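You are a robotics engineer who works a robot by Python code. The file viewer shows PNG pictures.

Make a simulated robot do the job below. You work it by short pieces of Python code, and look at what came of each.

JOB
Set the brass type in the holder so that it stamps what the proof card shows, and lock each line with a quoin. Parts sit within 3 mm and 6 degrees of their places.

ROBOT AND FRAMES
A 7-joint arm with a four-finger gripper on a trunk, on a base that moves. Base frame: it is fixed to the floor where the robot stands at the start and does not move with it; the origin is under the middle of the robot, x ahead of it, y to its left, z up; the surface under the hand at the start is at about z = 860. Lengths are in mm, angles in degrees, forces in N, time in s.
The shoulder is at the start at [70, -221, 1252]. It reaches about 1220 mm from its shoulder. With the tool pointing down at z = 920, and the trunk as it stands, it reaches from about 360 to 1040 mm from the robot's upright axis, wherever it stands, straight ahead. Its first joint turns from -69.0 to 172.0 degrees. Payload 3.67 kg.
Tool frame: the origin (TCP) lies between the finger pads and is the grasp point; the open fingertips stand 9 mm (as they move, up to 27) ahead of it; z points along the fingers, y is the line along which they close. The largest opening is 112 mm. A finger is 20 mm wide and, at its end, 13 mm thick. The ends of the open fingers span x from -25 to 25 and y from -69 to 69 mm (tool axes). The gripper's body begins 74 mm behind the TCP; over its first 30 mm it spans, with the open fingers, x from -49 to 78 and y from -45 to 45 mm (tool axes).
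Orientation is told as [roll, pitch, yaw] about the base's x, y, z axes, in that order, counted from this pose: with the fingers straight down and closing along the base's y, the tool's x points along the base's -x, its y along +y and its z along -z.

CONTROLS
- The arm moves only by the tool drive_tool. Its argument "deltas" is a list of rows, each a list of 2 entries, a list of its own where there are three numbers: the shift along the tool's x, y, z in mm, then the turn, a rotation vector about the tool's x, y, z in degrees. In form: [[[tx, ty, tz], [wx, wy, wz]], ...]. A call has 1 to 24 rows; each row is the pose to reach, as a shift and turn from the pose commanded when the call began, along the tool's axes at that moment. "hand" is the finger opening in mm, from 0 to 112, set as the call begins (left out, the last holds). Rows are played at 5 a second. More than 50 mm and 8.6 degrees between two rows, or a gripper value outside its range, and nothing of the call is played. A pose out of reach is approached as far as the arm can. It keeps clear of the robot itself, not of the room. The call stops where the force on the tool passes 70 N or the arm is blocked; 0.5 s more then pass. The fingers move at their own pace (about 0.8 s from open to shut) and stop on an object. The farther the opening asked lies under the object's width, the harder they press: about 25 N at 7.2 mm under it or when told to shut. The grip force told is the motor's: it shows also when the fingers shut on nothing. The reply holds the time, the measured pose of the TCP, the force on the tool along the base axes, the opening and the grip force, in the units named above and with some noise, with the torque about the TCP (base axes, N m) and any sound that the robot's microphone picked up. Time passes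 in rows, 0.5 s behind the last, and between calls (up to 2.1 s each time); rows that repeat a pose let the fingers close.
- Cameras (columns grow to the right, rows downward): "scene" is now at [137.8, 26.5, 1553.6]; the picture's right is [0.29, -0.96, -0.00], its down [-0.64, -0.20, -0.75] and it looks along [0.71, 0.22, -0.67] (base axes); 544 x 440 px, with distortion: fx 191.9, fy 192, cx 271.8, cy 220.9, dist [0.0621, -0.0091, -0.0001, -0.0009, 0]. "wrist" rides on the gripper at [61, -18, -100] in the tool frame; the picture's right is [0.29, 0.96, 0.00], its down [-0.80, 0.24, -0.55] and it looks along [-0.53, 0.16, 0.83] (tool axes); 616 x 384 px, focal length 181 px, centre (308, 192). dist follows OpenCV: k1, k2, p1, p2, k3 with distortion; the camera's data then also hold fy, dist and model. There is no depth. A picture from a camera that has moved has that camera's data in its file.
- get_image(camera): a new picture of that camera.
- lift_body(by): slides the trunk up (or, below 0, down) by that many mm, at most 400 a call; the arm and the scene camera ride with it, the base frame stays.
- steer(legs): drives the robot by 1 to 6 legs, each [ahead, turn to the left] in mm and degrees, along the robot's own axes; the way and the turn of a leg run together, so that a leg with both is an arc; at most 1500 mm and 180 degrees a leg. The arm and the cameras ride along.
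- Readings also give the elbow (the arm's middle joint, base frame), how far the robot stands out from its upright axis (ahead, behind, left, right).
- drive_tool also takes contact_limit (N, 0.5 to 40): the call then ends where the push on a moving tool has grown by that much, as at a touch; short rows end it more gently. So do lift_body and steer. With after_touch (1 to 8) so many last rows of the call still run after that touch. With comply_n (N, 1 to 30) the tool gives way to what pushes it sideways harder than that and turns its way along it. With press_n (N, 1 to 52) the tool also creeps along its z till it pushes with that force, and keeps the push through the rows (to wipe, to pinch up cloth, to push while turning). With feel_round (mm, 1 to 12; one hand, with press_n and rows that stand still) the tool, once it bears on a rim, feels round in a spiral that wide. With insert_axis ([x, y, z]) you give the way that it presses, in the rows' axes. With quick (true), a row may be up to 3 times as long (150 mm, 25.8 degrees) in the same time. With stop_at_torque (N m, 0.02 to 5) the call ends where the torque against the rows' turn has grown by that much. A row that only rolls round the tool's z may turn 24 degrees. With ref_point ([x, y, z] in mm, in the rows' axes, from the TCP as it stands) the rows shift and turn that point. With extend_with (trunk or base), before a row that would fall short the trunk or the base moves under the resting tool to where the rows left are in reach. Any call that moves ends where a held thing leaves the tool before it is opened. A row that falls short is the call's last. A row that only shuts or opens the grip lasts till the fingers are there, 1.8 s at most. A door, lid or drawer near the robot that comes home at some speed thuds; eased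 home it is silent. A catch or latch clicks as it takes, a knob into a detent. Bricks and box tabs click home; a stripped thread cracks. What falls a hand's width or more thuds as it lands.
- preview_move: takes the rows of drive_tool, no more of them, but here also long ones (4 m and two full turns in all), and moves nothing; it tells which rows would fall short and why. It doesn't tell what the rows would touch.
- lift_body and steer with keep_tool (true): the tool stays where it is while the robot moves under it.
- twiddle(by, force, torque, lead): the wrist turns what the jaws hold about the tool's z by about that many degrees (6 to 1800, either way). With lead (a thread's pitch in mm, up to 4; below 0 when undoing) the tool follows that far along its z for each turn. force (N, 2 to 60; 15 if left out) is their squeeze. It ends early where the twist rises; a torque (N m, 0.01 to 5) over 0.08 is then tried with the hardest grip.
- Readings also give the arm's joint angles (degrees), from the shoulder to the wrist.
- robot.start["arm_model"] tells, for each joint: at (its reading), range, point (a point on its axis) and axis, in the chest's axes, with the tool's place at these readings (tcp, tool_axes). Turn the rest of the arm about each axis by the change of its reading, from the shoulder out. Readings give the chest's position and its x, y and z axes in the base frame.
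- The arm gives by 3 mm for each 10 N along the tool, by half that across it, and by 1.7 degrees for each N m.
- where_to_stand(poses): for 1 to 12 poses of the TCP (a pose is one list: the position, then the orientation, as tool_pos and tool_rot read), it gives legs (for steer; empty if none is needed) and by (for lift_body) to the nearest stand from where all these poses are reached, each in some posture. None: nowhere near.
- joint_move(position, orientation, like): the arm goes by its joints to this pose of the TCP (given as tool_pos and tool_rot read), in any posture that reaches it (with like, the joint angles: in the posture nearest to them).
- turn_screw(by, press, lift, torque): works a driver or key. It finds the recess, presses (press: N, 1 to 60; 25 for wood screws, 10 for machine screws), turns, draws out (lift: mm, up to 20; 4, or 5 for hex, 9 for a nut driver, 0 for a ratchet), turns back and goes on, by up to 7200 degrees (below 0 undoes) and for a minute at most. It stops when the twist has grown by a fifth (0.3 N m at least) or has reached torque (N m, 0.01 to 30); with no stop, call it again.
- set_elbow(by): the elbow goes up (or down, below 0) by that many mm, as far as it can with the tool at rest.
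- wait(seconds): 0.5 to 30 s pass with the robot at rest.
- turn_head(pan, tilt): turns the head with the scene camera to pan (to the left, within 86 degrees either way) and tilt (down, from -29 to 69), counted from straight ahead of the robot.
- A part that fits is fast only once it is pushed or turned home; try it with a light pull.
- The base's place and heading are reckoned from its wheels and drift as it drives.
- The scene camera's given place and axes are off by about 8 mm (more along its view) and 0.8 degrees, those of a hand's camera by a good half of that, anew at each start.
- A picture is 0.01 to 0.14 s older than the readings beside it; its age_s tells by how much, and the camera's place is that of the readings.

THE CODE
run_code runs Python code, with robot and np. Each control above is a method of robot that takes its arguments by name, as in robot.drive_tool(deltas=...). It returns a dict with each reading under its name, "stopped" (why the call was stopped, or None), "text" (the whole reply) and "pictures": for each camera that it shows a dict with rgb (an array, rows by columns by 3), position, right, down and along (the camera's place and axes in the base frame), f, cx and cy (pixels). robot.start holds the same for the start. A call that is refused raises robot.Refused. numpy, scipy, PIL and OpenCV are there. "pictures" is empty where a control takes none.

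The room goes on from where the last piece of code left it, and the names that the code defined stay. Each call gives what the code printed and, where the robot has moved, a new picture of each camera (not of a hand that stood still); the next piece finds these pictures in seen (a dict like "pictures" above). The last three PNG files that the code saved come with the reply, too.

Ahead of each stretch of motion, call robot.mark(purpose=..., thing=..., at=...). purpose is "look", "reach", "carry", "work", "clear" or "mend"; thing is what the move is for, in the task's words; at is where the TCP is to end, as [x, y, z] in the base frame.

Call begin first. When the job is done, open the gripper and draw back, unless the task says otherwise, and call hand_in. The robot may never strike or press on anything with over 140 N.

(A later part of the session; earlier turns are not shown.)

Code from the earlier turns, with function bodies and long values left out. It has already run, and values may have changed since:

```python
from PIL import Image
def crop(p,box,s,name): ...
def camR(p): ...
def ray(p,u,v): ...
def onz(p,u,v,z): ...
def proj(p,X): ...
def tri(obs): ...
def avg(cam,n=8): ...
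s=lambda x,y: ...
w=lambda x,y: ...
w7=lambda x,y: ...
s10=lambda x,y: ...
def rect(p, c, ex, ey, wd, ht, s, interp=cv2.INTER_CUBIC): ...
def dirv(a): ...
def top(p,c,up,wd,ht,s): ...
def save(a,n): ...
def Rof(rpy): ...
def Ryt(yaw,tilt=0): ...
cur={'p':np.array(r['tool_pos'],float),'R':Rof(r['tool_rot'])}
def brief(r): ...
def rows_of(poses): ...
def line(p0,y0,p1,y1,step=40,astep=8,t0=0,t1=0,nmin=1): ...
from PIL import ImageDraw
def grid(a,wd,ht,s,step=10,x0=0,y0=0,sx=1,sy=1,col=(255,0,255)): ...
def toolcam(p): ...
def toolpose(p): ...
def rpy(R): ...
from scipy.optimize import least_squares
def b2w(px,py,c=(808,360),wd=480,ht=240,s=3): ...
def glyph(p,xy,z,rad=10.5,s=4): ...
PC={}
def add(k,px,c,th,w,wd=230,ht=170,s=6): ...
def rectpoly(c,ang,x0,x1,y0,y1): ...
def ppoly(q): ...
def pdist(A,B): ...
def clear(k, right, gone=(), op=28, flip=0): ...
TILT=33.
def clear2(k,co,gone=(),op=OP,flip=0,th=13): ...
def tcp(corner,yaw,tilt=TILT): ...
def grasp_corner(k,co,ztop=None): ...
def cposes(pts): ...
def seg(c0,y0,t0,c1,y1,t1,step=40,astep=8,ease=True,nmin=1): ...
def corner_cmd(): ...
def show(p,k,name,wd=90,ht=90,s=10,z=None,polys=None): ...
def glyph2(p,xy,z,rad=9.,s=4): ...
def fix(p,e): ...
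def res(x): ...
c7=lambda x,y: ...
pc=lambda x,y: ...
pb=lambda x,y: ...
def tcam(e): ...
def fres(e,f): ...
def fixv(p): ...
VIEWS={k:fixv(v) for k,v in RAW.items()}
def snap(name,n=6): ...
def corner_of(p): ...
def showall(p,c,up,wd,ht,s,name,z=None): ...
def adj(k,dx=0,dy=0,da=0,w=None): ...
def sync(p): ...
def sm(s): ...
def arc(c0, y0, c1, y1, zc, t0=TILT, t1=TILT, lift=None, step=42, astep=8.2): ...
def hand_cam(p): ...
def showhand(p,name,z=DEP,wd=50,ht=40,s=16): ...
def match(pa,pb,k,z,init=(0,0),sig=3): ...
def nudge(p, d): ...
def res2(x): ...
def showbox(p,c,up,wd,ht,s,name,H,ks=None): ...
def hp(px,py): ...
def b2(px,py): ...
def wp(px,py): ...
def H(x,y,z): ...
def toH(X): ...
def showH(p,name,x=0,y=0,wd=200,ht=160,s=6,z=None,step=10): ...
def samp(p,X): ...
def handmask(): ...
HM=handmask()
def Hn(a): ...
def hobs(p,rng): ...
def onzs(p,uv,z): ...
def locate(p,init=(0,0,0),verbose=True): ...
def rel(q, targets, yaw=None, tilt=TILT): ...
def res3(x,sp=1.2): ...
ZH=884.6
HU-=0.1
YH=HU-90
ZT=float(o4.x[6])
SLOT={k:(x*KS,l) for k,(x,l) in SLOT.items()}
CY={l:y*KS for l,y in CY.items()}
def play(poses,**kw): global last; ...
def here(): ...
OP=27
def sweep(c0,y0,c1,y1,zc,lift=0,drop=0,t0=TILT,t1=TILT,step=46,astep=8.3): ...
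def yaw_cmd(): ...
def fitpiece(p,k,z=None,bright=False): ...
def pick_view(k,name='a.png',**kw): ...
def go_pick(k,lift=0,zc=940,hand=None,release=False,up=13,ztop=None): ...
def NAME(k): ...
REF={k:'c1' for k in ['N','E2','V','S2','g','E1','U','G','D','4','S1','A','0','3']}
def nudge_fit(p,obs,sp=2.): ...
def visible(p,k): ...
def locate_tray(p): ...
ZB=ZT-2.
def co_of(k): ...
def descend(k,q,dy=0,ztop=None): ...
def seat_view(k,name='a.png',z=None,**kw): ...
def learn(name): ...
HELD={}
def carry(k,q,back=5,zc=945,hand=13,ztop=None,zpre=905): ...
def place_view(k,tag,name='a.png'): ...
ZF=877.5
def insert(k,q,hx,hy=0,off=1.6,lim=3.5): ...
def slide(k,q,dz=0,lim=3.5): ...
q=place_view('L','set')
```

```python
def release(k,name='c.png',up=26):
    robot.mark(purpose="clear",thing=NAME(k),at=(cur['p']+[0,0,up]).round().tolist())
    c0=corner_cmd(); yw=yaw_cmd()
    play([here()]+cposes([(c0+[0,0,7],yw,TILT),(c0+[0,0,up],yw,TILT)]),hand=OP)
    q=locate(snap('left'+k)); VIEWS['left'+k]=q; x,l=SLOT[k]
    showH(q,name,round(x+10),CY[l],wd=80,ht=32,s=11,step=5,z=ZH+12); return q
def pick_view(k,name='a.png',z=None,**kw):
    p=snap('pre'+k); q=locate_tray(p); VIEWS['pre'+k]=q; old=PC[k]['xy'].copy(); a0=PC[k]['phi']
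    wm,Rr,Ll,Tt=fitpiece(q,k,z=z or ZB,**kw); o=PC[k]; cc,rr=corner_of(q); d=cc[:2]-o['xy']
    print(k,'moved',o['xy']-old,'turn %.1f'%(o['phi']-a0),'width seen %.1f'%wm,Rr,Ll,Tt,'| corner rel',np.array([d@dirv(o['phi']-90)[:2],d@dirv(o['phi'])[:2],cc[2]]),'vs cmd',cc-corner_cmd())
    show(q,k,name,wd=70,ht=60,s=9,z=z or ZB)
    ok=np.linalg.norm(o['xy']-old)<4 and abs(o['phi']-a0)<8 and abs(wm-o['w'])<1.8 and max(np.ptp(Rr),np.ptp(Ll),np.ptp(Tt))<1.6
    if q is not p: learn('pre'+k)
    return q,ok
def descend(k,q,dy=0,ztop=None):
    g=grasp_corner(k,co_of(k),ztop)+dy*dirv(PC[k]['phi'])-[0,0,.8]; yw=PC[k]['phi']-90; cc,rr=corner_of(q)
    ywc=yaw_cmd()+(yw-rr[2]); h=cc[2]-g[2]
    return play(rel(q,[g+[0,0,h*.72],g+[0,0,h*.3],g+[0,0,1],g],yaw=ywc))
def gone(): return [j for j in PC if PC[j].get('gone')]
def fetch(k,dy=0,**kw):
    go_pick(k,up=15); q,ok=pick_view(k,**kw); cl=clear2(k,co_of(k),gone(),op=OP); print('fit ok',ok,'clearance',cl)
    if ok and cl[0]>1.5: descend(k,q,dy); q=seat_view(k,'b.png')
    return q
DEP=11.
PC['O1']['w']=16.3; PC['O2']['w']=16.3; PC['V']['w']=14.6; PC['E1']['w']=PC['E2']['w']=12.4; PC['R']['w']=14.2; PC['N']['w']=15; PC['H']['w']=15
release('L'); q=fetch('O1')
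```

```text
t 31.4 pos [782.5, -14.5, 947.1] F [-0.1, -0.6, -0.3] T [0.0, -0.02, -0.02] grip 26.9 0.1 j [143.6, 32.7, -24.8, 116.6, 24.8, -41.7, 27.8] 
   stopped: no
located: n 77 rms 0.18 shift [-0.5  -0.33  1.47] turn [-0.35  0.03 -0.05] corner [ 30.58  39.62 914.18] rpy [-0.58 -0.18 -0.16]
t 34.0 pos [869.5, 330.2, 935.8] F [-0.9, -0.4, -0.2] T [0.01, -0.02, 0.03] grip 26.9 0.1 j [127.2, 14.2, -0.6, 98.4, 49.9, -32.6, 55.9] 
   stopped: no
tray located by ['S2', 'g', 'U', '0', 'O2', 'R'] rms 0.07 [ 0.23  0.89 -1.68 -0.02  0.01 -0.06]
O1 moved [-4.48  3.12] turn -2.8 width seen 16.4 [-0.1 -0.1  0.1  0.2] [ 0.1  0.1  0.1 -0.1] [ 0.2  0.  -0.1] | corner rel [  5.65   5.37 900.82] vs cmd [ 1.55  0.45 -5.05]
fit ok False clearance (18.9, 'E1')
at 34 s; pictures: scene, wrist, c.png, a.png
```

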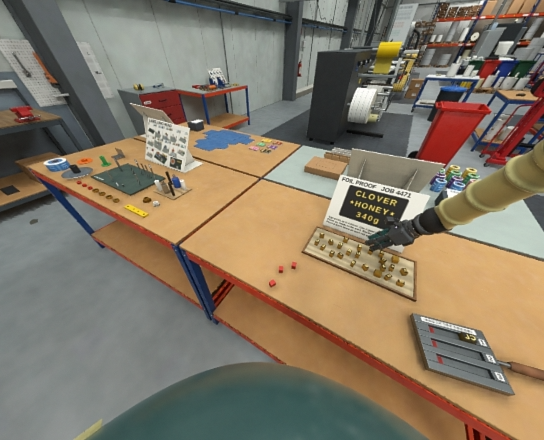

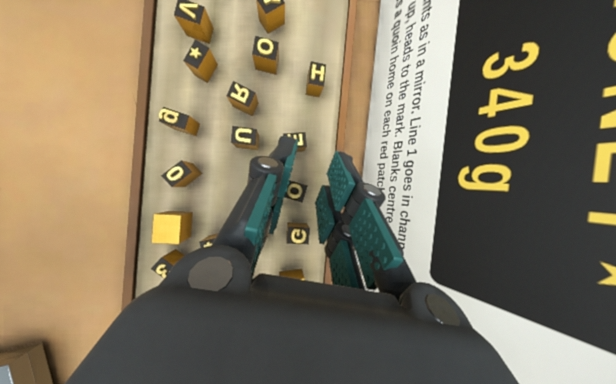

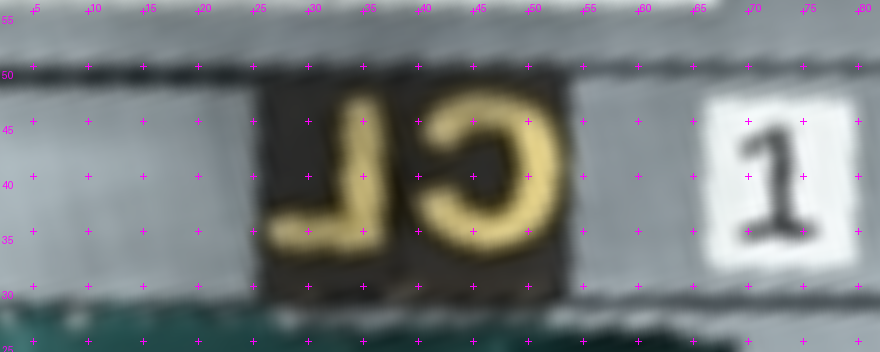

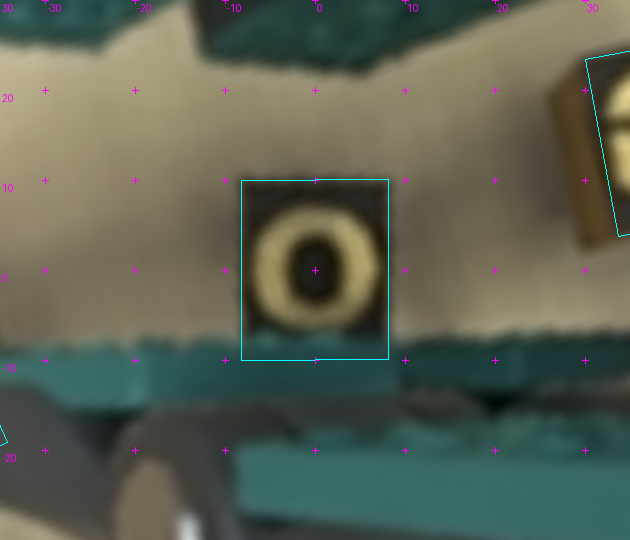

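```python
descend('O1',q); q=seat_view('O1')
```

```text
t 35.1 pos [864.5, 331.1, 917.1] F [-0.1, 0.2, 0.6] T [-0.01, 0.0, -0.01] grip 26.9 0.0 j [125.7, 15.3, 1.0, 99.1, 51.8, -29.2, 55.0] 
   stopped: no
tray located by ['S2', 'g', 'U', '0', 'O2', 'R', 'H'] rms 0.07 [ 0.38  0.51 -0.7   0.02  0.01 -0.06]
corner rel [ 2.33 -0.   10.06] want 1.7 11.0 yaw err 0.2
at 35 s; pictures: scene, wrist, a.png
```

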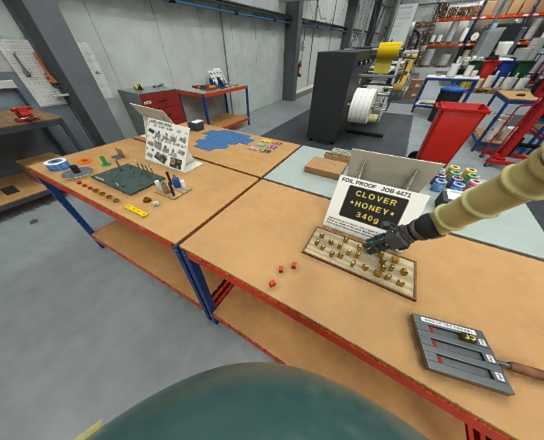

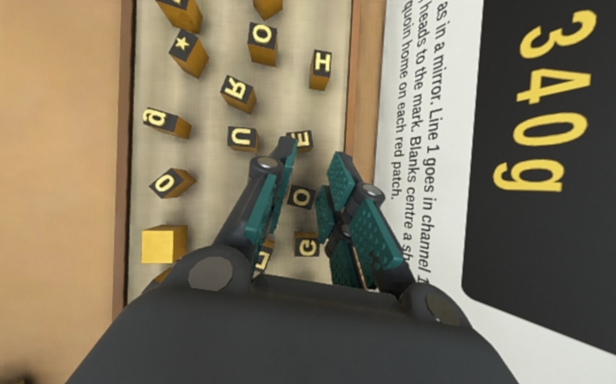

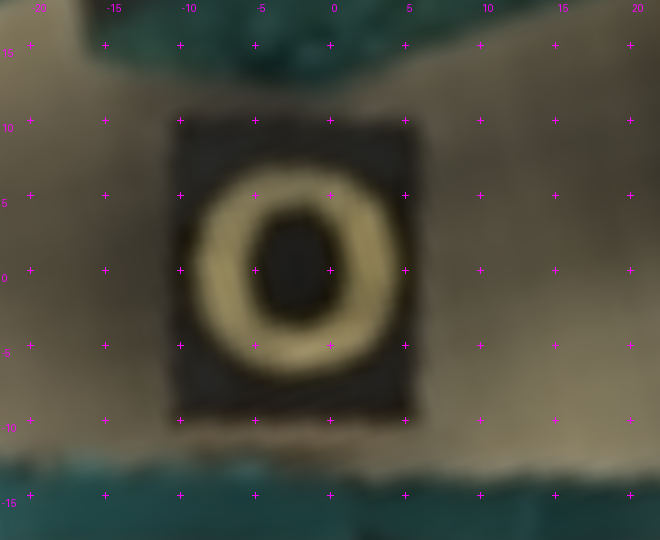

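```python
carry('O1',q,back=6,zpre=906); q=place_view('O1','over')
```

```text
t 38.4 pos [771.1, -1.3, 940.4] F [0.7, -0.3, -0.5] T [0.0, -0.01, -0.02] grip 21.3 23.9 j [143.0, 32.7, -23.3, 117.8, 25.3, -39.9, 28.4] 
   stopped: no
located: n 73 rms 0.15 shift [ 2.87 -0.14 -0.37] turn [-0.18  0.07  0.04] corner [ 14.5   40.92 905.13] rpy [-0.86  0.01 -0.53]
at 38 s; pictures: scene, wrist, a.png
```

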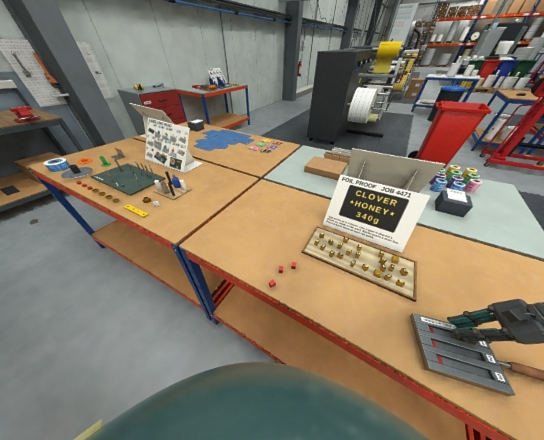

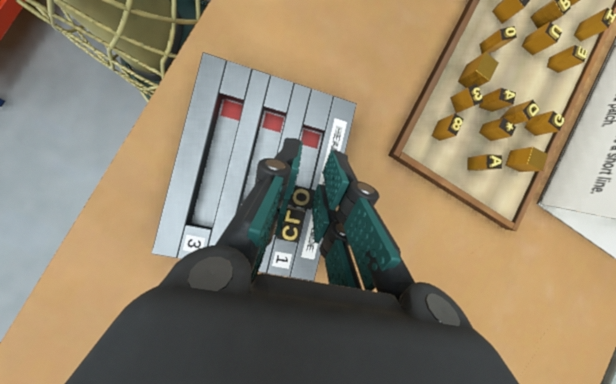

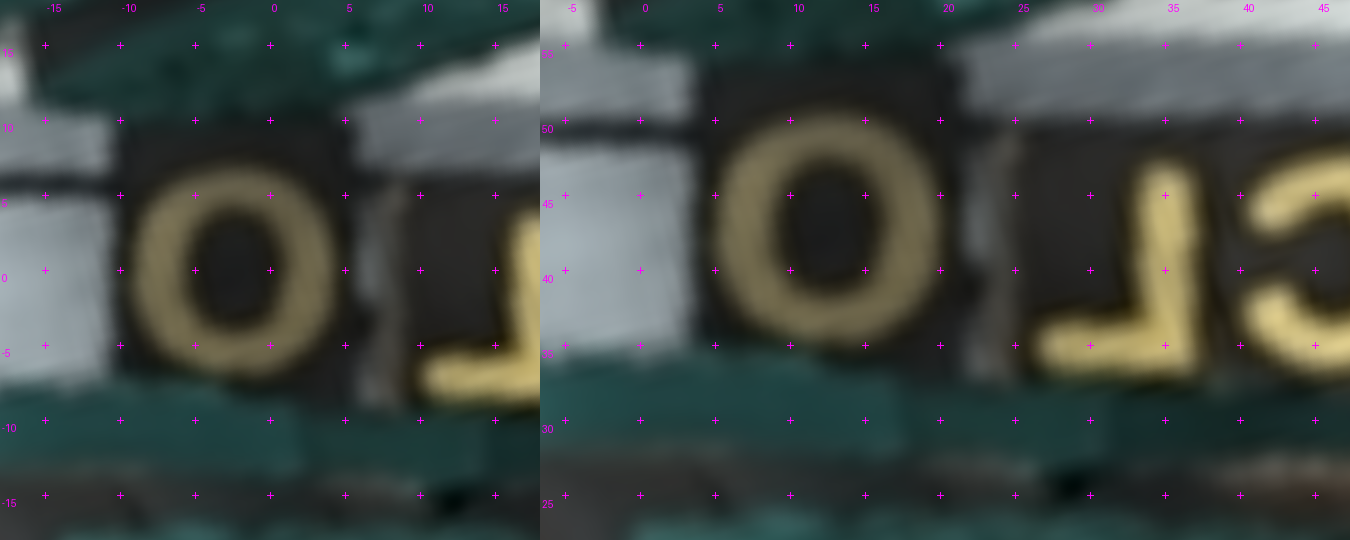

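```python
ZF=876.
def insert(k,q,hx,hy=0,off=1.8,lim=3.5,bx=1.1,by=-.3):
    HELD['x']=hx; x,l=SLOT[k]; x+=bx-hx; y=CY[l]-hy+by; zs=max(ZF+22-HELD['dep'],887.9)
    yw=yaw_cmd()-np.clip(corner_of(q)[1][2]-YH,-1,1)*.6
    return play(rel(q,[H(x-off,y,zs+10),H(x-off,y,zs+5),H(x-.5,y,zs+2.2),H(x,y,zs+.6),H(x,y,zs-.6)],yaw=yw),contact_limit=lim)
def report(k,q):
    c=toH(corner_of(q)[0]); print(k,'centre now %.1f want %.1f, y off %.1f, bottom %.1f'%(c[0]+HELD['x'],SLOT[k][0],c[1]-CY[SLOT[k][1]],c[2]-22+HELD['dep']))
SLOT['O1']=(15.9,1)
insert('O1',q,-2.4); q=place_view('O1','in'); report('O1',q)
```

```text
t 40.4 pos [773.3, -5.3, 922.6] F [0.9, -0.1, -0.5] T [0.05, -0.04, 0.02] grip 21.3 24.5 j [141.3, 34.1, -22.5, 117.0, 25.3, -38.7, 27.5] 
   stopped: stopped in row 5: the force on the tool changed by as much as was asked; the commanded pos
located: n 76 rms 0.13 shift [0.27 0.46 1.84] turn [-0.3  -0.04  0.07] corner [ 17.9   40.16 888.02] rpy [-0.52  0.01 -0.39]
O1 centre now 15.5 want 15.9, y off 0.1, bottom 876.1
at 40 s; pictures: scene, wrist, a.png
```

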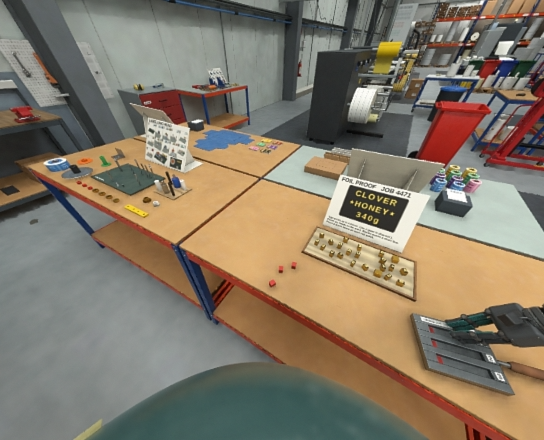

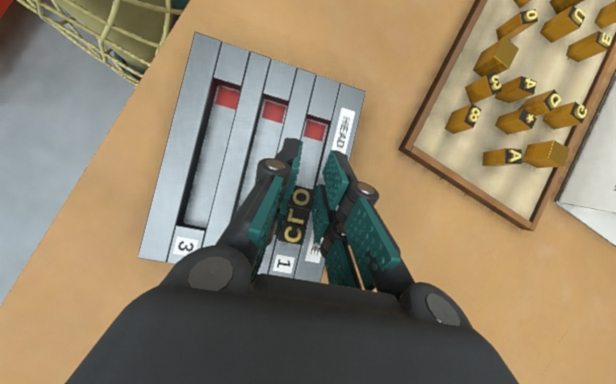

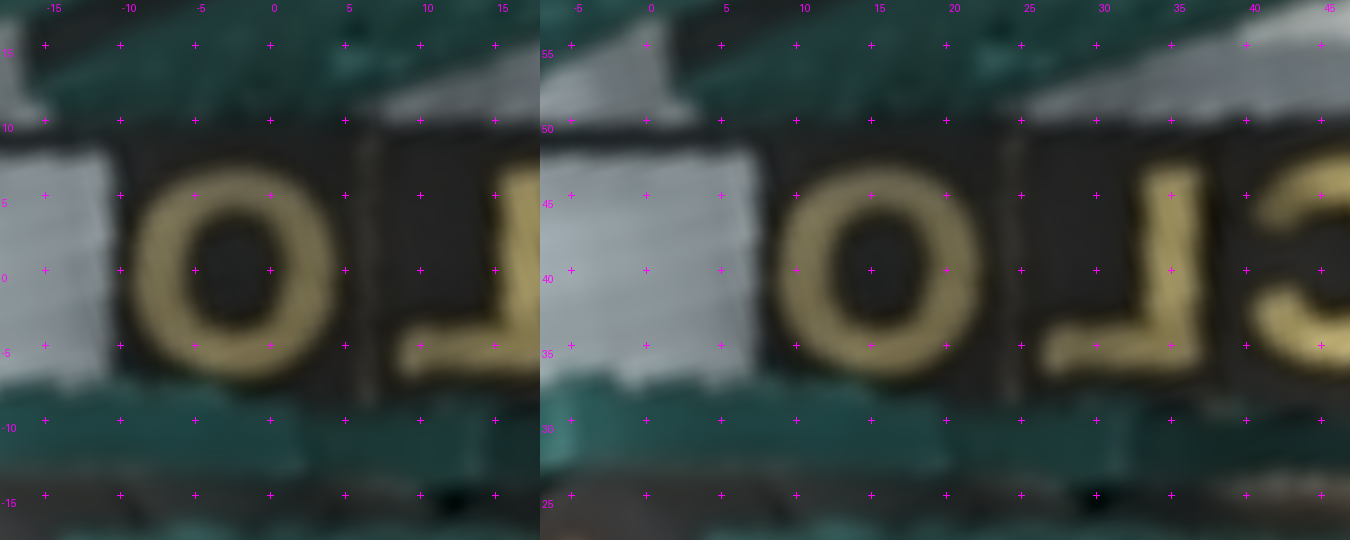

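```python
SLOT.update({'V':(-0.9,1),'E2':(-15.4,1),'R':(-29.7,1)})
def fetch(k,dy=0,**kw):
    go_pick(k,up=17); q,ok=pick_view(k,**kw); cl=clear2(k,co_of(k),gone(),op=OP); print('fit ok',ok,'clearance',cl)
    if ok and cl[0]>1.5: descend(k,q,dy); q=seat_view(k,'b.png')
    return q
DEP=11.2
release('O1'); q=fetch('V')
```

```text
t 41.7 pos [772.4, -6.1, 948.7] F [-1.2, 0.6, -0.9] T [-0.02, -0.01, -0.01] grip 27.0 0.0 j [144.1, 32.4, -24.1, 117.9, 24.8, -40.7, 28.2] 
   stopped: no
located: n 72 rms 0.18 shift [-0.73 -0.09  0.66] turn [-0.4  -0.01 -0.13] corner [ 17.78  38.15 914.52] rpy [-0.34 -0.06  0.14]
t 44.5 pos [715.9, 419.5, 941.7] F [0.3, -0.7, 0.2] T [0.01, 0.03, 0.01] grip 27.0 0.1 j [128.8, 11.9, 14.4, 110.4, 56.4, -14.5, 55.5] 
   stopped: no
tray: too few ['N']
V moved [-1.59  2.35] turn -0.2 width seen 15.5 [0.5 0.5 0.4 0.4] [0.4 0.6 0.3 0.5] [-0.2  0.   0. ] | corner rel [  2.72   0.96 906.01] vs cmd [-0.13  0.68 -1.86]
fit ok True clearance (15.3, 'S2')
t 45.5 pos [713.7, 421.9, 916.0] F [0.9, 0.2, -0.5] T [0.0, 0.0, 0.0] grip 27.0 0.0 j [125.5, 13.4, 16.2, 109.5, 56.7, -11.9, 53.7] 
   stopped: no
tray: too few ['N']
corner rel [-1.69  0.9  11.25] want 0.7 11.2 yaw err -0.2
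at 46 s; pictures: scene, wrist, c.png, a.png, b.png
```

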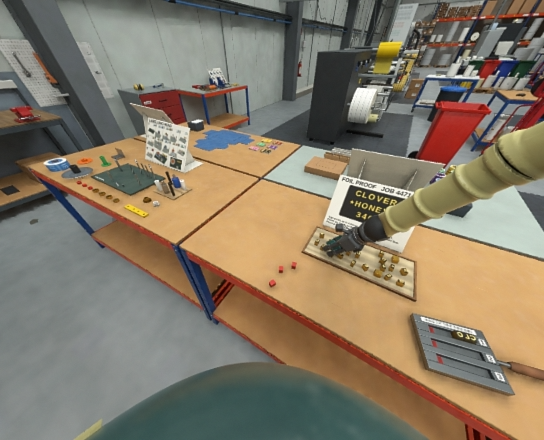

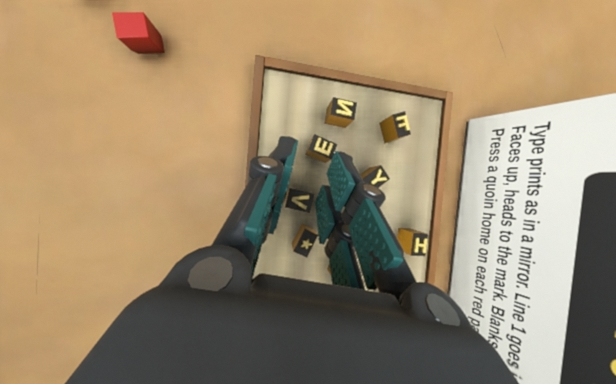

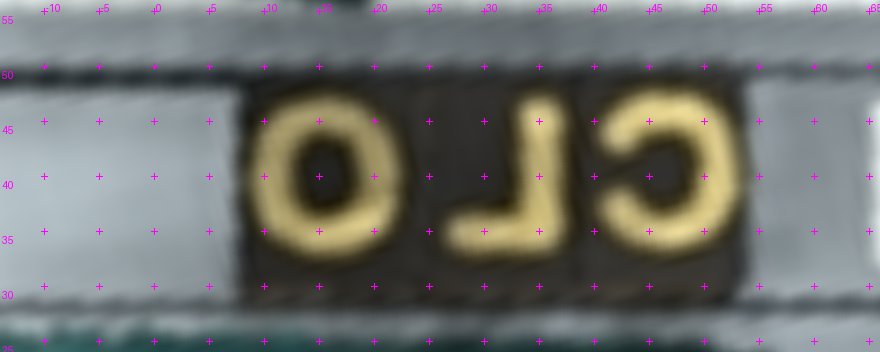

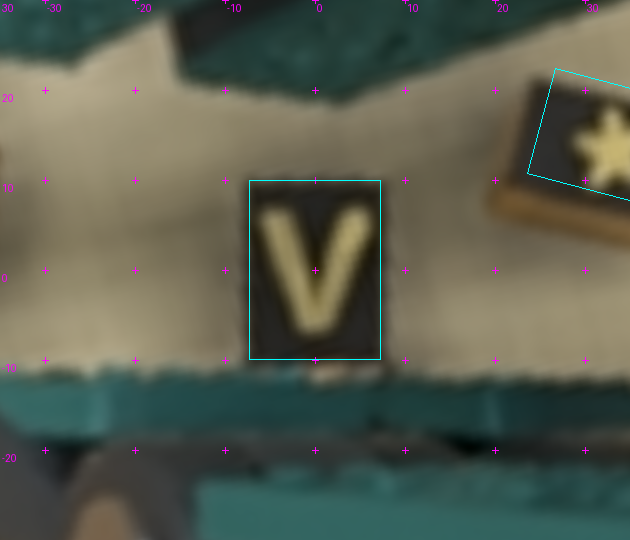

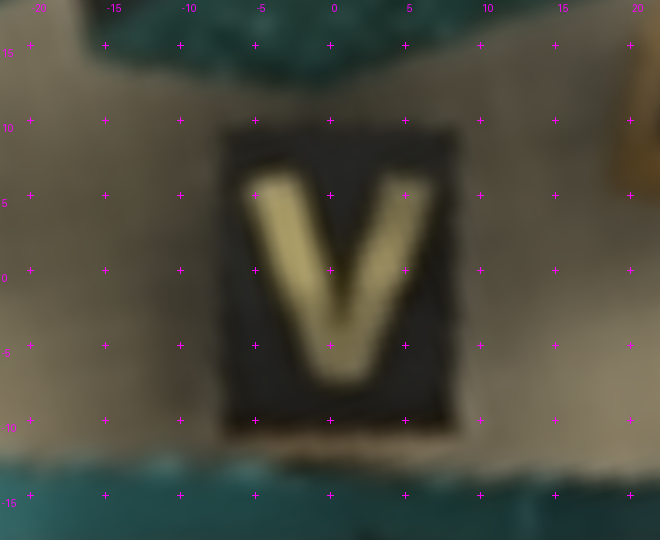

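```python
HM0=HM.copy()
m=Image.new('L',(616,384),0)
ImageDraw.Draw(m).polygon([(x/2,y/2) for x,y in[(120,768),(260,575),(318,565),(345,525),(380,495),(428,485),(494,365),(497,328),(520,311),(545,298),(558,269),(592,271),(597,290),(576,388),(552,468),(538,470),(510,548),(666,568),(655,515),(645,500),(635,485),(628,410),(642,368),(651,350),(668,300),(703,308),(724,364),(754,366),(774,395),(772,410),(815,528),(832,561),(885,575),(925,620),(1060,768)]],fill=1)
HMT=np.array(m)>0
def visible(p,k):
    o=PC[k]; uv=proj(p,np.c_[np.vstack([rectpoly(o['xy'],o['phi']-90,-o['w']/2+.5,o['w']/2-.5,-9,9),o['xy']]),[ZT]*5])
    return uv.min()>2 and uv[:,0].max()<613 and uv[:,1].max()<381 and not HMT[uv[:,1].astype(int),uv[:,0].astype(int)].any()
def locate_tray(p):
    obs=[];used=[]
    for k,v in REF.items():
        if PC[k].get('gone') or np.linalg.norm(PC[k]['xy']-p['position'][:2])>260 or not visible(p,k) or VIEWS[v] is p: continue
        d,sc=match(VIEWS[v],p,k,ZT)
        if sc>.85: obs.append((proj(p,np.r_[PC[k]['xy']+d,ZT])[0],PC[k]['xy'].copy())); used.append(k)
    if len(obs)<2: print('tray: too few',used); return p
    d,rms=nudge_fit(p,obs); print('tray located by',used,'rms %.2f'%rms,d); return nudge(p,d)
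for k in list(REF):
    if REF[k]=='preV': print('drop',k); REF[k]='preL'
q=locate_tray(VIEWS['atV']); VIEWS['atV']=q; print('depth',ZT-corner_of(q)[0][2]); learn('atV'); print(REF)
PC['V']['w']=15.5; SLOT['V']=(-1.4,1)
if 8.5<ZT-corner_of(q)[0][2]<14.5:
    PC['V']['co']=-.6; carry('V',q,back=6,zpre=906); q=place_view('V','over')
```

```text
tray located by ['N', 'V', 'S2', 'H'] rms 0.22 [ 0.98 -2.37 -0.62 -0.04 -0.05 -0.03]
depth 11.871032241042826
{'N': 'atV', 'E2': 'preL', 'V': 'atV', 'S2': 'preL', 'g': 'preO1', 'E1': 'preL', 'U': 'preO1', 'G': 'c1', 'D': 'c1', '4': 'c1', 'S1': 'c1', 'A': 'c1', '0': 'preO1', '3': 'c1', 'O2': 'preL', 'R': 'preL', 'O1': 'preL', 'H': 'preO1', 'F': 'atV'}
t 49.2 pos [756.3, 16.5, 941.4] F [0.9, 1.2, -0.4] T [0.0, 0.04, 0.0] grip 21.3 24.8 j [143.2, 32.4, -21.5, 119.7, 25.9, -37.6, 29.3] 
   stopped: no
located: n 64 rms 0.15 shift [ 1.78 -0.5  -0.25] turn [-0.16  0.05  0.  ] corner [ -8.13  40.73 905.7 ] rpy [-0.58  0.11 -0.54]
at 49 s; pictures: scene, wrist, a.png
```

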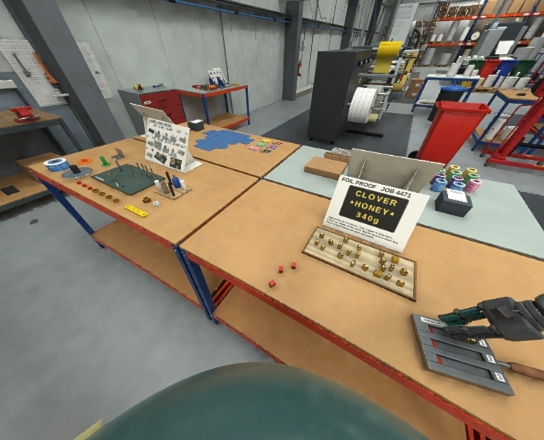

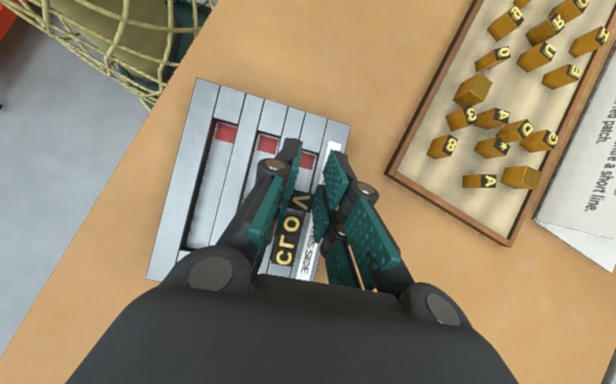

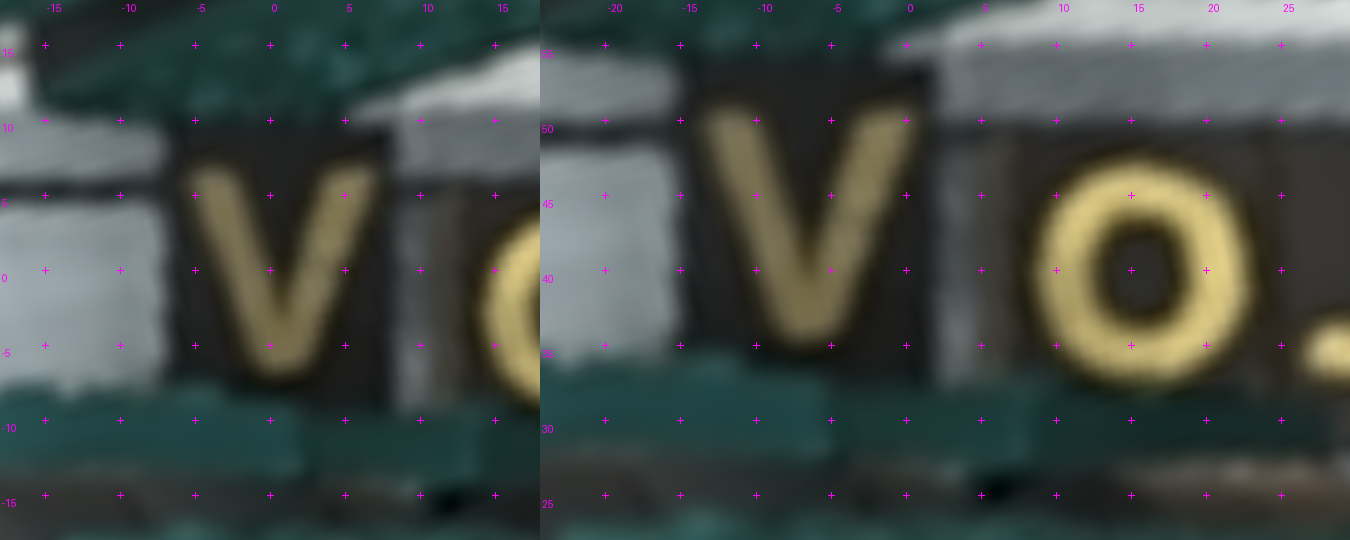

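```python
SLOT['V']=(-1.0,1); PC['V']['w']=15.2
insert('V',q,0.7,bx=1.3); q=place_view('V','in'); report('V',q)
```

```text
t 50.7 pos [759.7, 11.2, 928.4] F [0.0, 0.7, -0.2] T [0.04, -0.04, 0.02] grip 21.3 24.8 j [141.9, 33.2, -21.3, 119.0, 25.7, -36.9, 28.7] 
   stopped: stopped in row 4: the force on the tool changed by as much as was asked; the commanded pos
located: n 68 rms 0.15 shift [ 0.38  0.01 -0.08] turn [-0.22  0.03 -0.15] corner [ -2.83  39.74 894.74] rpy [-0.46 -0.3  -0.49]
V centre now -2.1 want -1.0, y off -0.3, bottom 884.6
at 51 s; pictures: scene, wrist, a.png
```

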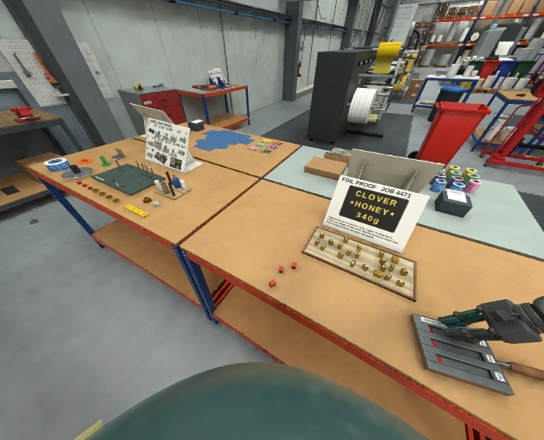

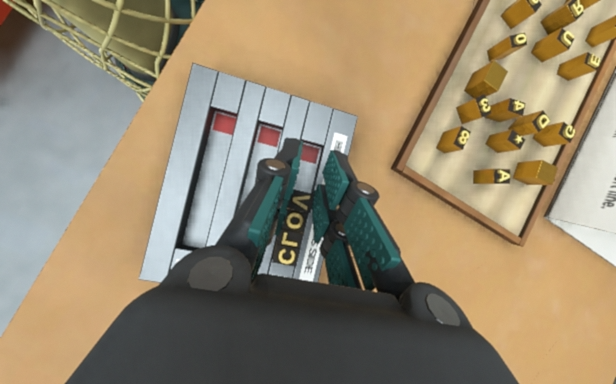

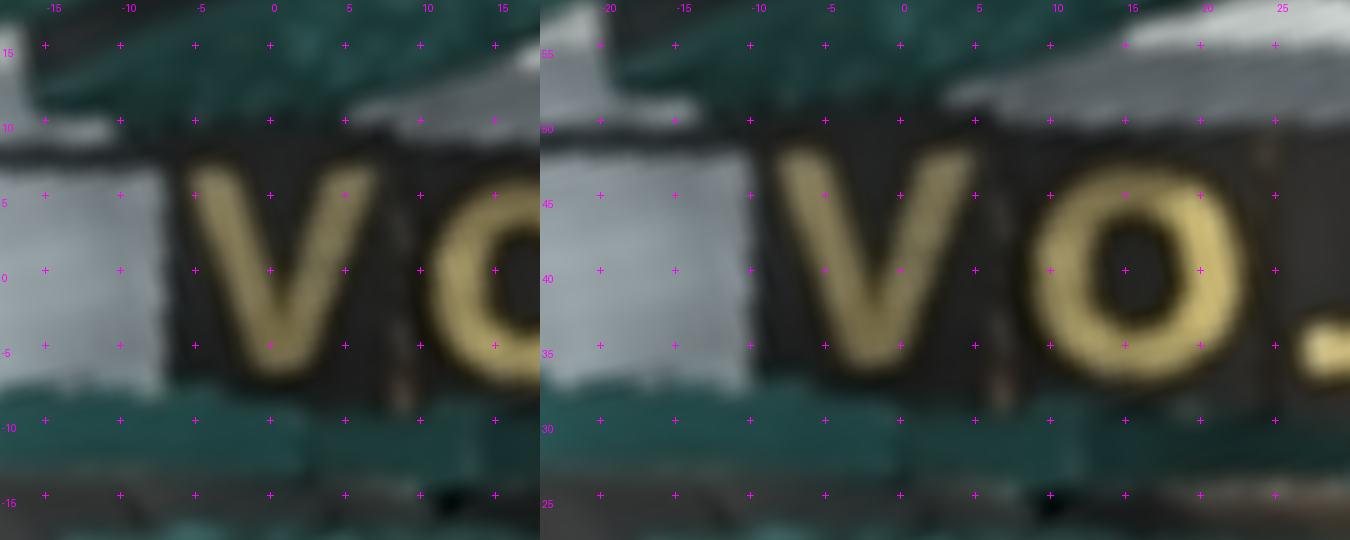

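```python
robot.mark(purpose="mend",thing="type V",at=tcp(H(-1.7,40.5,888),YH)[0].round().tolist())
c=toH(corner_of(q)[0]); y=CY[1]+.6
play(rel(q,[H(c[0],y,c[2]+.6),H(c[0],y,c[2]-1),H(c[0]+.2,y,c[2]-3),H(-1.6,y,889.5),H(-1.5,y,888),H(-1.5,y,887)]),contact_limit=3.5)
q=place_view('V','in2'); report('V',q)
```

```text
t 52.4 pos [761.4, 10.5, 920.5] F [-0.2, 0.1, 0.4] T [-0.02, 0.0, 0.0] grip 21.3 24.8 j [140.9, 33.6, -20.8, 118.5, 25.4, -36.8, 28.2] 
   stopped: no
located: n 69 rms 0.15 shift [ 0.66 -1.39  0.61] turn [-0.28  0.02 -0.07] corner [ -0.69  40.56 886.71] rpy [-0.53 -0.24  0.02]
V centre now 0.0 want -1.0, y off 0.5, bottom 876.6
at 52 s; pictures: scene, wrist, a.png
```

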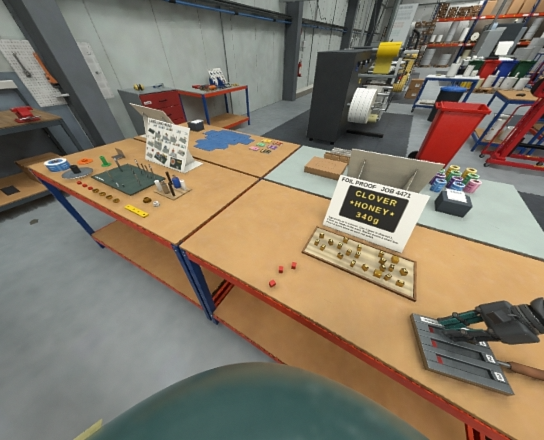

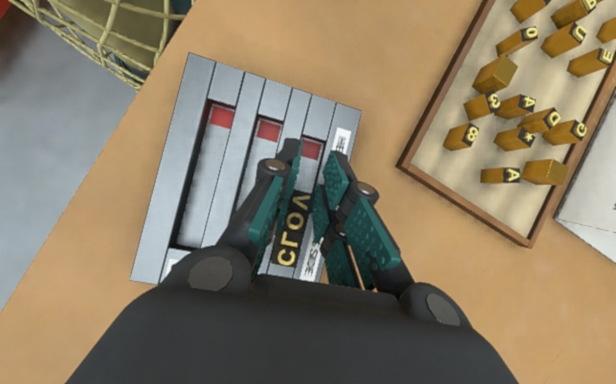

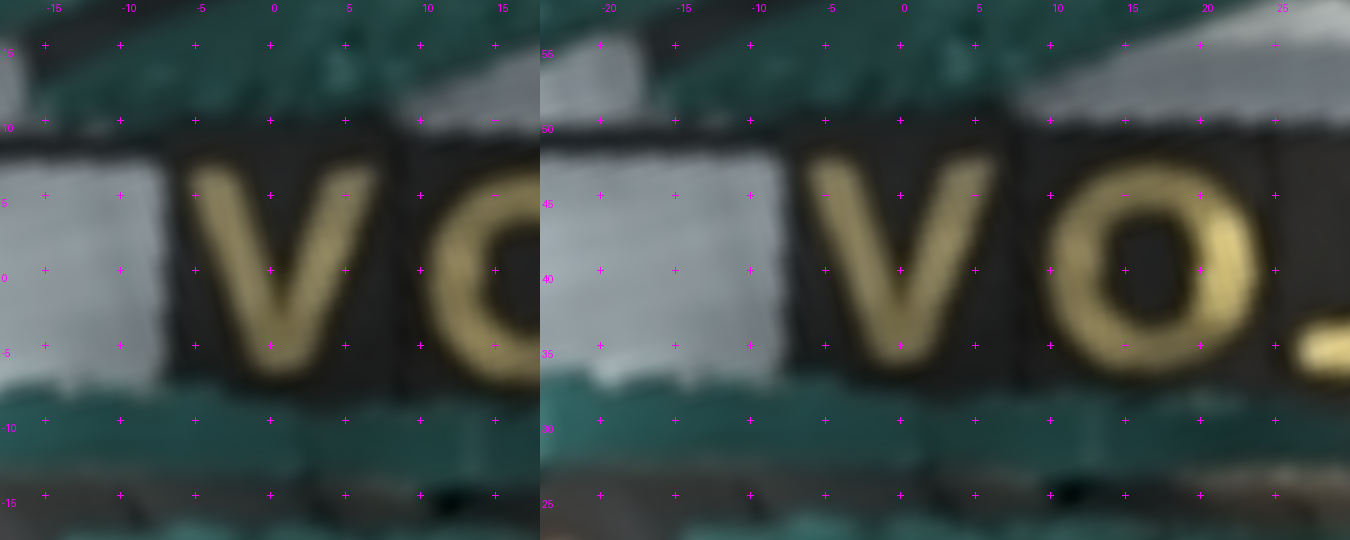

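```python
def insert(k,q,hx,hy=0,off=2.0,lim=3.5,bx=1.0,by=.35):
    HELD['x']=hx; x,l=SLOT[k]; x+=bx-hx; y=CY[l]-hy+by; zs=ZF+22-HELD['dep']
    yw=yaw_cmd()-np.clip(corner_of(q)[1][2]-YH,-1,1)*.6
    return play(rel(q,[H(x-off,y,zs+12),H(x-off,y,zs+9),H(x-off,y,zs+6.5),H(x-1,y,zs+3.5),H(x-.2,y,zs+1.3),H(x,y,zs-.3)],yaw=yw),contact_limit=lim)
release('V'); q=fetch('E2')
```

```text
t 53.7 pos [760.7, 8.8, 947.9] F [1.3, 0.5, 0.5] T [0.0, 0.01, 0.02] grip 27.1 0.0 j [143.9, 32.1, -22.5, 119.3, 25.2, -38.7, 29.1] 
   stopped: no
located: n 66 rms 0.16 shift [-1.43 -0.25  1.04] turn [-0.23 -0.03 -0.14] corner [ -0.63  38.81 913.27] rpy [-0.4  -0.38  0.02]
t 56.8 pos [711.3, 466.9, 942.7] F [0.8, -0.3, 0.0] T [0.02, 0.0, 0.01] grip 27.1 0.0 j [126.9, 10.5, 19.1, 108.3, 61.6, -7.7, 59.7] 
   stopped: no
tray located by ['N', 'E2', 'F'] rms 0.05 [ 1.68 -1.54 -0.61 -0.01 -0.01 -0.09]
E2 moved [-0.12  0.17] turn -0.1 width seen 13.7 [0.6 0.8 0.7 0.4] [0.8 0.6 0.5 0.5] [ 0.  -0.1  0. ] | corner rel [  2.73   1.04 906.19] vs cmd [ 1.31 -2.77 -1.68]
fit ok True clearance (11.4, 'N')
t 57.9 pos [709.6, 472.2, 915.3] F [0.1, -0.1, -0.7] T [-0.02, -0.01, 0.02] grip 27.1 0.0 j [123.2, 12.4, 21.5, 107.1, 61.2, -4.7, 57.6] 
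   stopped: no
tray located by ['E2', 'F'] rms 0.07 [ 1.28 -1.81 -0.29 -0.   -0.01 -0.09]
corner rel [-1.78  0.84 11.33] want -0.4 11.2 yaw err -0.1
at 58 s; pictures: scene, wrist, c.png, a.png, b.png
```

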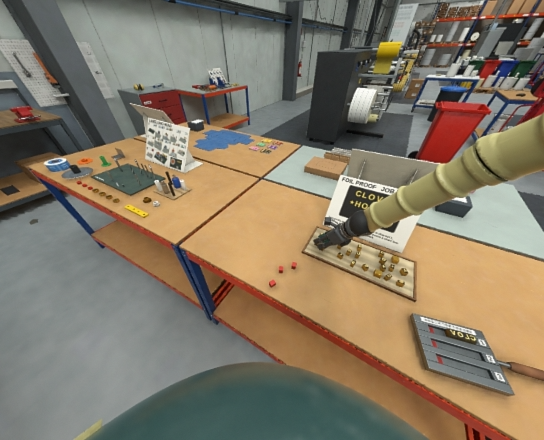

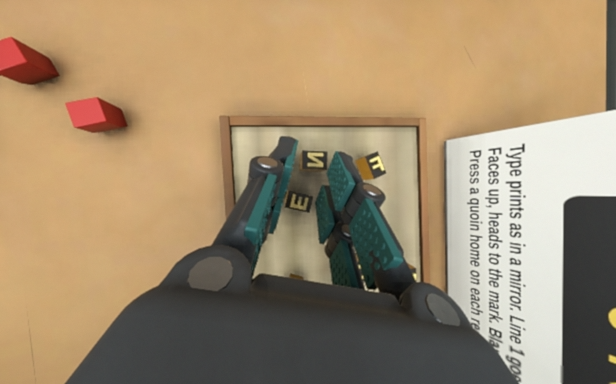

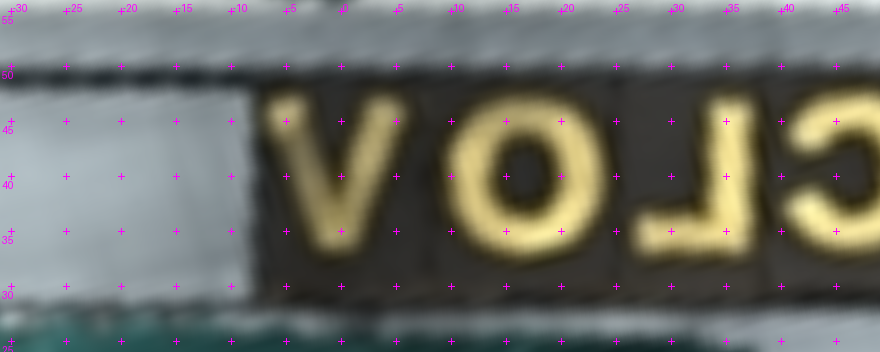

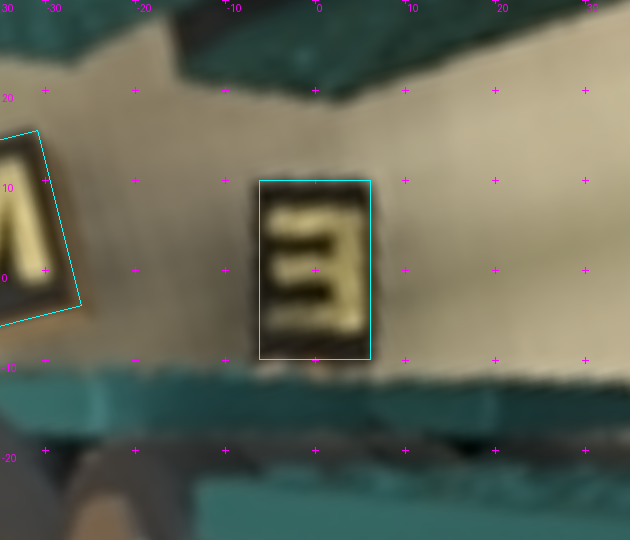

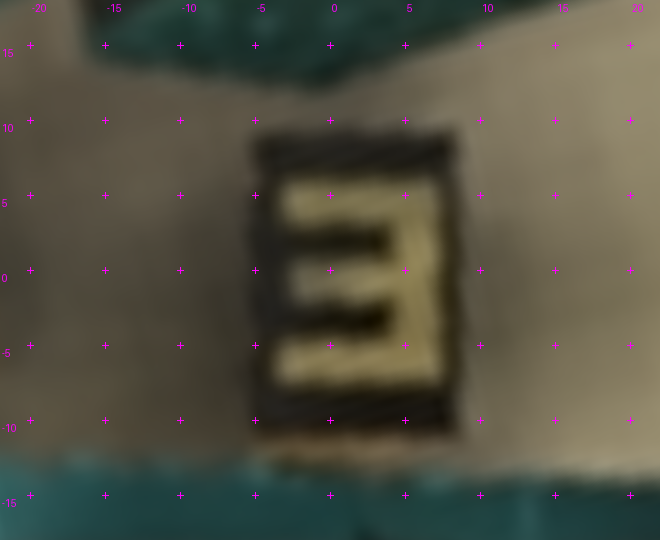

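```python
def render_box(p,x,box,ss=4):
    cx,cy,a,w,d,zt,h,wb,db=x
    ex=dirv(a-90)[:2];ey=dirv(a)[:2]; S=[(-1,-1),(1,-1),(1,1),(-1,1)]
    T=np.array([np.r_[[cx,cy]+ex*i*w/2+ey*j*d/2,zt] for i,j in S]); B=np.array([np.r_[[cx,cy]+ex*i*wb/2+ey*j*db/2,zt-h] for i,j in S])
    return proj(p,T),proj(p,B)
def softpoly(P_,X,Y,sig=.7):
    from scipy.special import erf
    P_=np.array(P_); c=P_.mean(0); D=np.full(X.shape,1e9); out=np.ones(X.shape)
    for i in range(len(P_)):
        e=P_[(i+1)%len(P_)]-P_[i]; n=np.array([e[1],-e[0]])/(np.linalg.norm(e)+1e-9)
        if n@(c-P_[i])<0: n=-n
        D=np.minimum(D,(X-P_[i][0])*n[0]+(Y-P_[i][1])*n[1])
    return .5+.5*erf(D/sig/2**.5)
from scipy.spatial import ConvexHull
def qfit(x0,views,taper=True):
    data=[]
    for v in views:
        p=VIEWS[v]; T,B=render_box(p,x0,None); A=np.vstack([T,B]); lo=np.floor(A.min(0)-5).astype(int); hi=np.ceil(A.max(0)+5).astype(int)
        if lo.min()<-3 or hi[0]>619 or hi[1]>387: continue
        lo=np.maximum(lo,0); hi=np.minimum(hi,[615,383]); X,Y=np.meshgrid(np.arange(lo[0],hi[0]),np.arange(lo[1],hi[1])); data.append((v,X,Y,p['rgb'][lo[1]:hi[1],lo[0]:hi[0]]))
    def f(x):
        out=[]; b=x[:9].copy()
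        if not taper: b[7:9]=b[3:5]
        for i,(v,X,Y,I) in enumerate(data):
            T,B=render_box(VIEWS[v],b,None); s=x[9+2*i:11+2*i]; T=T+s;B=B+s; A=np.vstack([T,B])
            sil=softpoly(A[ConvexHull(A).vertices],X,Y); tp=softpoly(T,X,Y)
            u=(X-X.mean())/10;w_=(Y-Y.mean())/10
            M=np.stack([tp,sil-tp,(sil-tp)*u,(sil-tp)*w_,1-sil,(1-sil)*u,(1-sil)*w_],-1).reshape(-1,7); c=np.linalg.lstsq(M,I.reshape(-1,3),rcond=None)[0]
            out+=[((M@c-I.reshape(-1,3))/12).ravel(),s*3]
        return np.concatenate(out+[(x[7:9]-x[3:5])*.01])
    o=least_squares(f,np.r_[x0,np.zeros(2*len(data))],loss='soft_l1',diff_step=None,x_scale=1); return o.x,[d[0] for d in data]
VIEWS['atE2']=q
ims=[grid(top(VIEWS[v],[525,475,883],90,130,80,5),130,80,5,step=10,x0=525,y0=475) for v in ['preV','atV','preE2','atE2']]
save(np.vstack([np.hstack(ims[:2]),np.hstack(ims[2:])]),'a.png')
for x0 in([547,467,38,18,20,883,22,18,20],[491,481,48,18,20,883,22,18,20]):
    for tp in(False,True): print(qfit(np.array(x0,float),['w1','c1','c2','c4','preV','atV','preE2','atE2'],tp))
```

```text
(array([531.93, 467.55,  38.04,  17.19,  20.  , 879.91,  19.59,  17.19,  20.  ,  -8.08,   4.9 ,  -9.48,   2.43,  -7.6 ,   3.68,   0.03,   7.81,
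        13.58,   5.72,  18.64,  11.12,  16.72,   6.06,  20.01,   7.2 ]), ['w1', 'c1', 'c2', 'c4', 'preV', 'atV', 'preE2', 'atE2'])
(array([531.79, 468.04,  38.15,  17.25,  19.85, 881.62,  19.91,  14.87,  20.21,  -8.81,   4.51, -10.67,   1.46,  -9.44,   2.71,  -1.88,   8.78,
        14.93,   7.9 ,  20.65,  14.02,  18.64,   7.44,  22.82,   8.97]), ['w1', 'c1', 'c2', 'c4', 'preV', 'atV', 'preE2', 'atE2'])
(array([485.09, 479.76,  48.3 ,  16.59,  19.21, 886.73,  18.46,  16.59,  19.21,  -5.5 ,   2.87,  -9.39,   0.18,  -9.56,   1.57,  -4.68,   6.71,
        17.99,   2.96]), ['w1', 'c1', 'c2', 'c4', 'preE2'])
(array([483.41, 480.99,  48.21,  16.66,  19.07, 887.96,  18.89,  13.94,  19.59,  -7.44,   2.76, -11.3 ,  -0.76, -12.08,   0.55,  -6.66,   8.47,
        21.96,   6.42]), ['w1', 'c1', 'c2', 'c4', 'preE2'])
at 58 s; pictures: a.png
```

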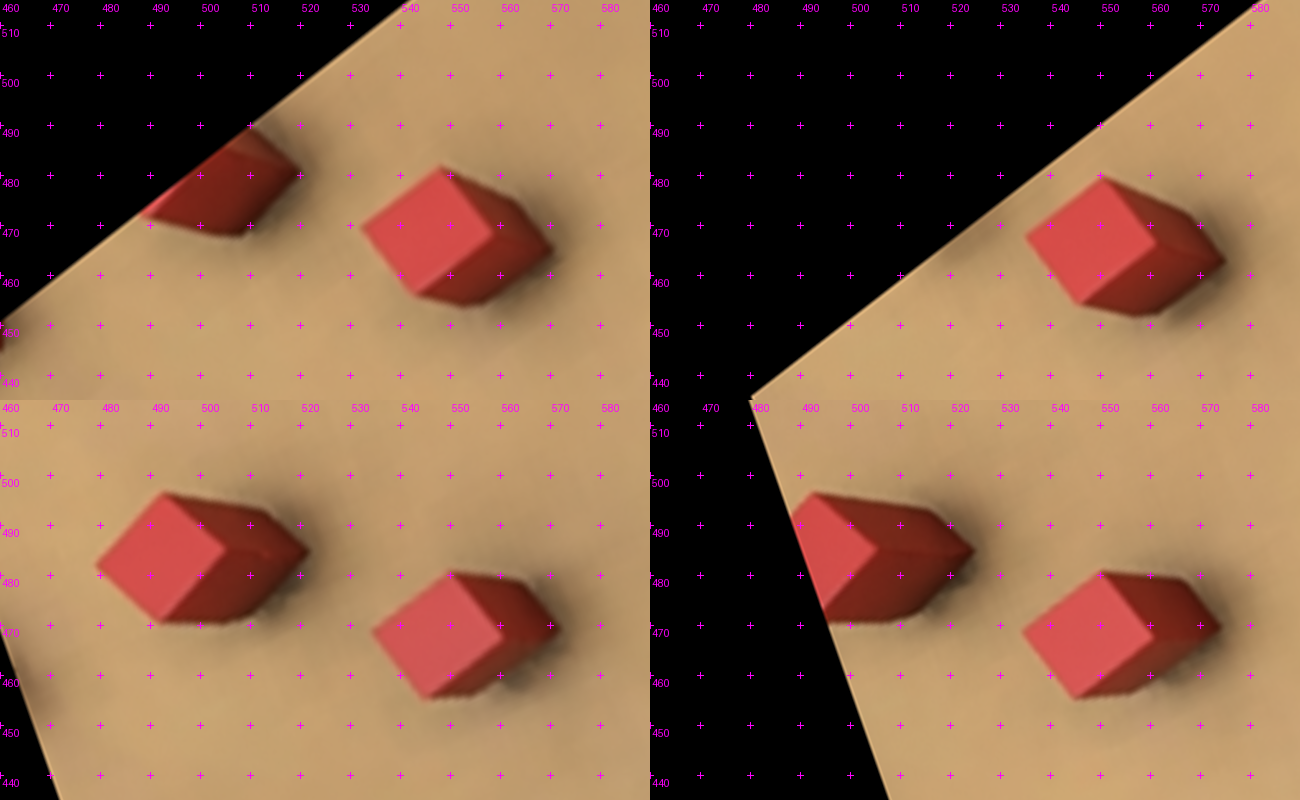

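```python
SLOT.update({'E2':(-14.8,1),'R':(-29.6,1),'S1':(53.6,2),'H':(39.2,2),'O2':(23.2,2),'N':(7.0,2),'E1':(-7.8,2),'Y':(-22.4,2),'S2':(-36.4,2),
 'B2':(47.9,3),'3':(29.0,3),'4':(15.4,3),'0':(1.85,3),'g':(-11.7,3),'B1':(-30.6,3)})
PC['E1']['w']=PC['E2']['w']=13.5; PC['R']['w']=14.8; PC['E2']['co']=-1.7
carry('E2',q,back=6,zpre=906); q=place_view('E2','over')
```

```text
t 61.8 pos [745.8, 26.1, 942.7] F [-0.7, 0.3, 0.0] T [-0.01, -0.03, 0.0] grip 21.2 24.5 j [143.5, 32.2, -20.4, 121.1, 25.7, -36.1, 30.1] 
   stopped: no
located: n 52 rms 0.16 shift [ 1.79 -0.39 -0.8 ] turn [-0.19  0.09 -0.02] corner [-21.77  39.55 906.98] rpy [-0.55 -0.09 -0.5 ]
at 62 s; pictures: scene, wrist, a.png
```

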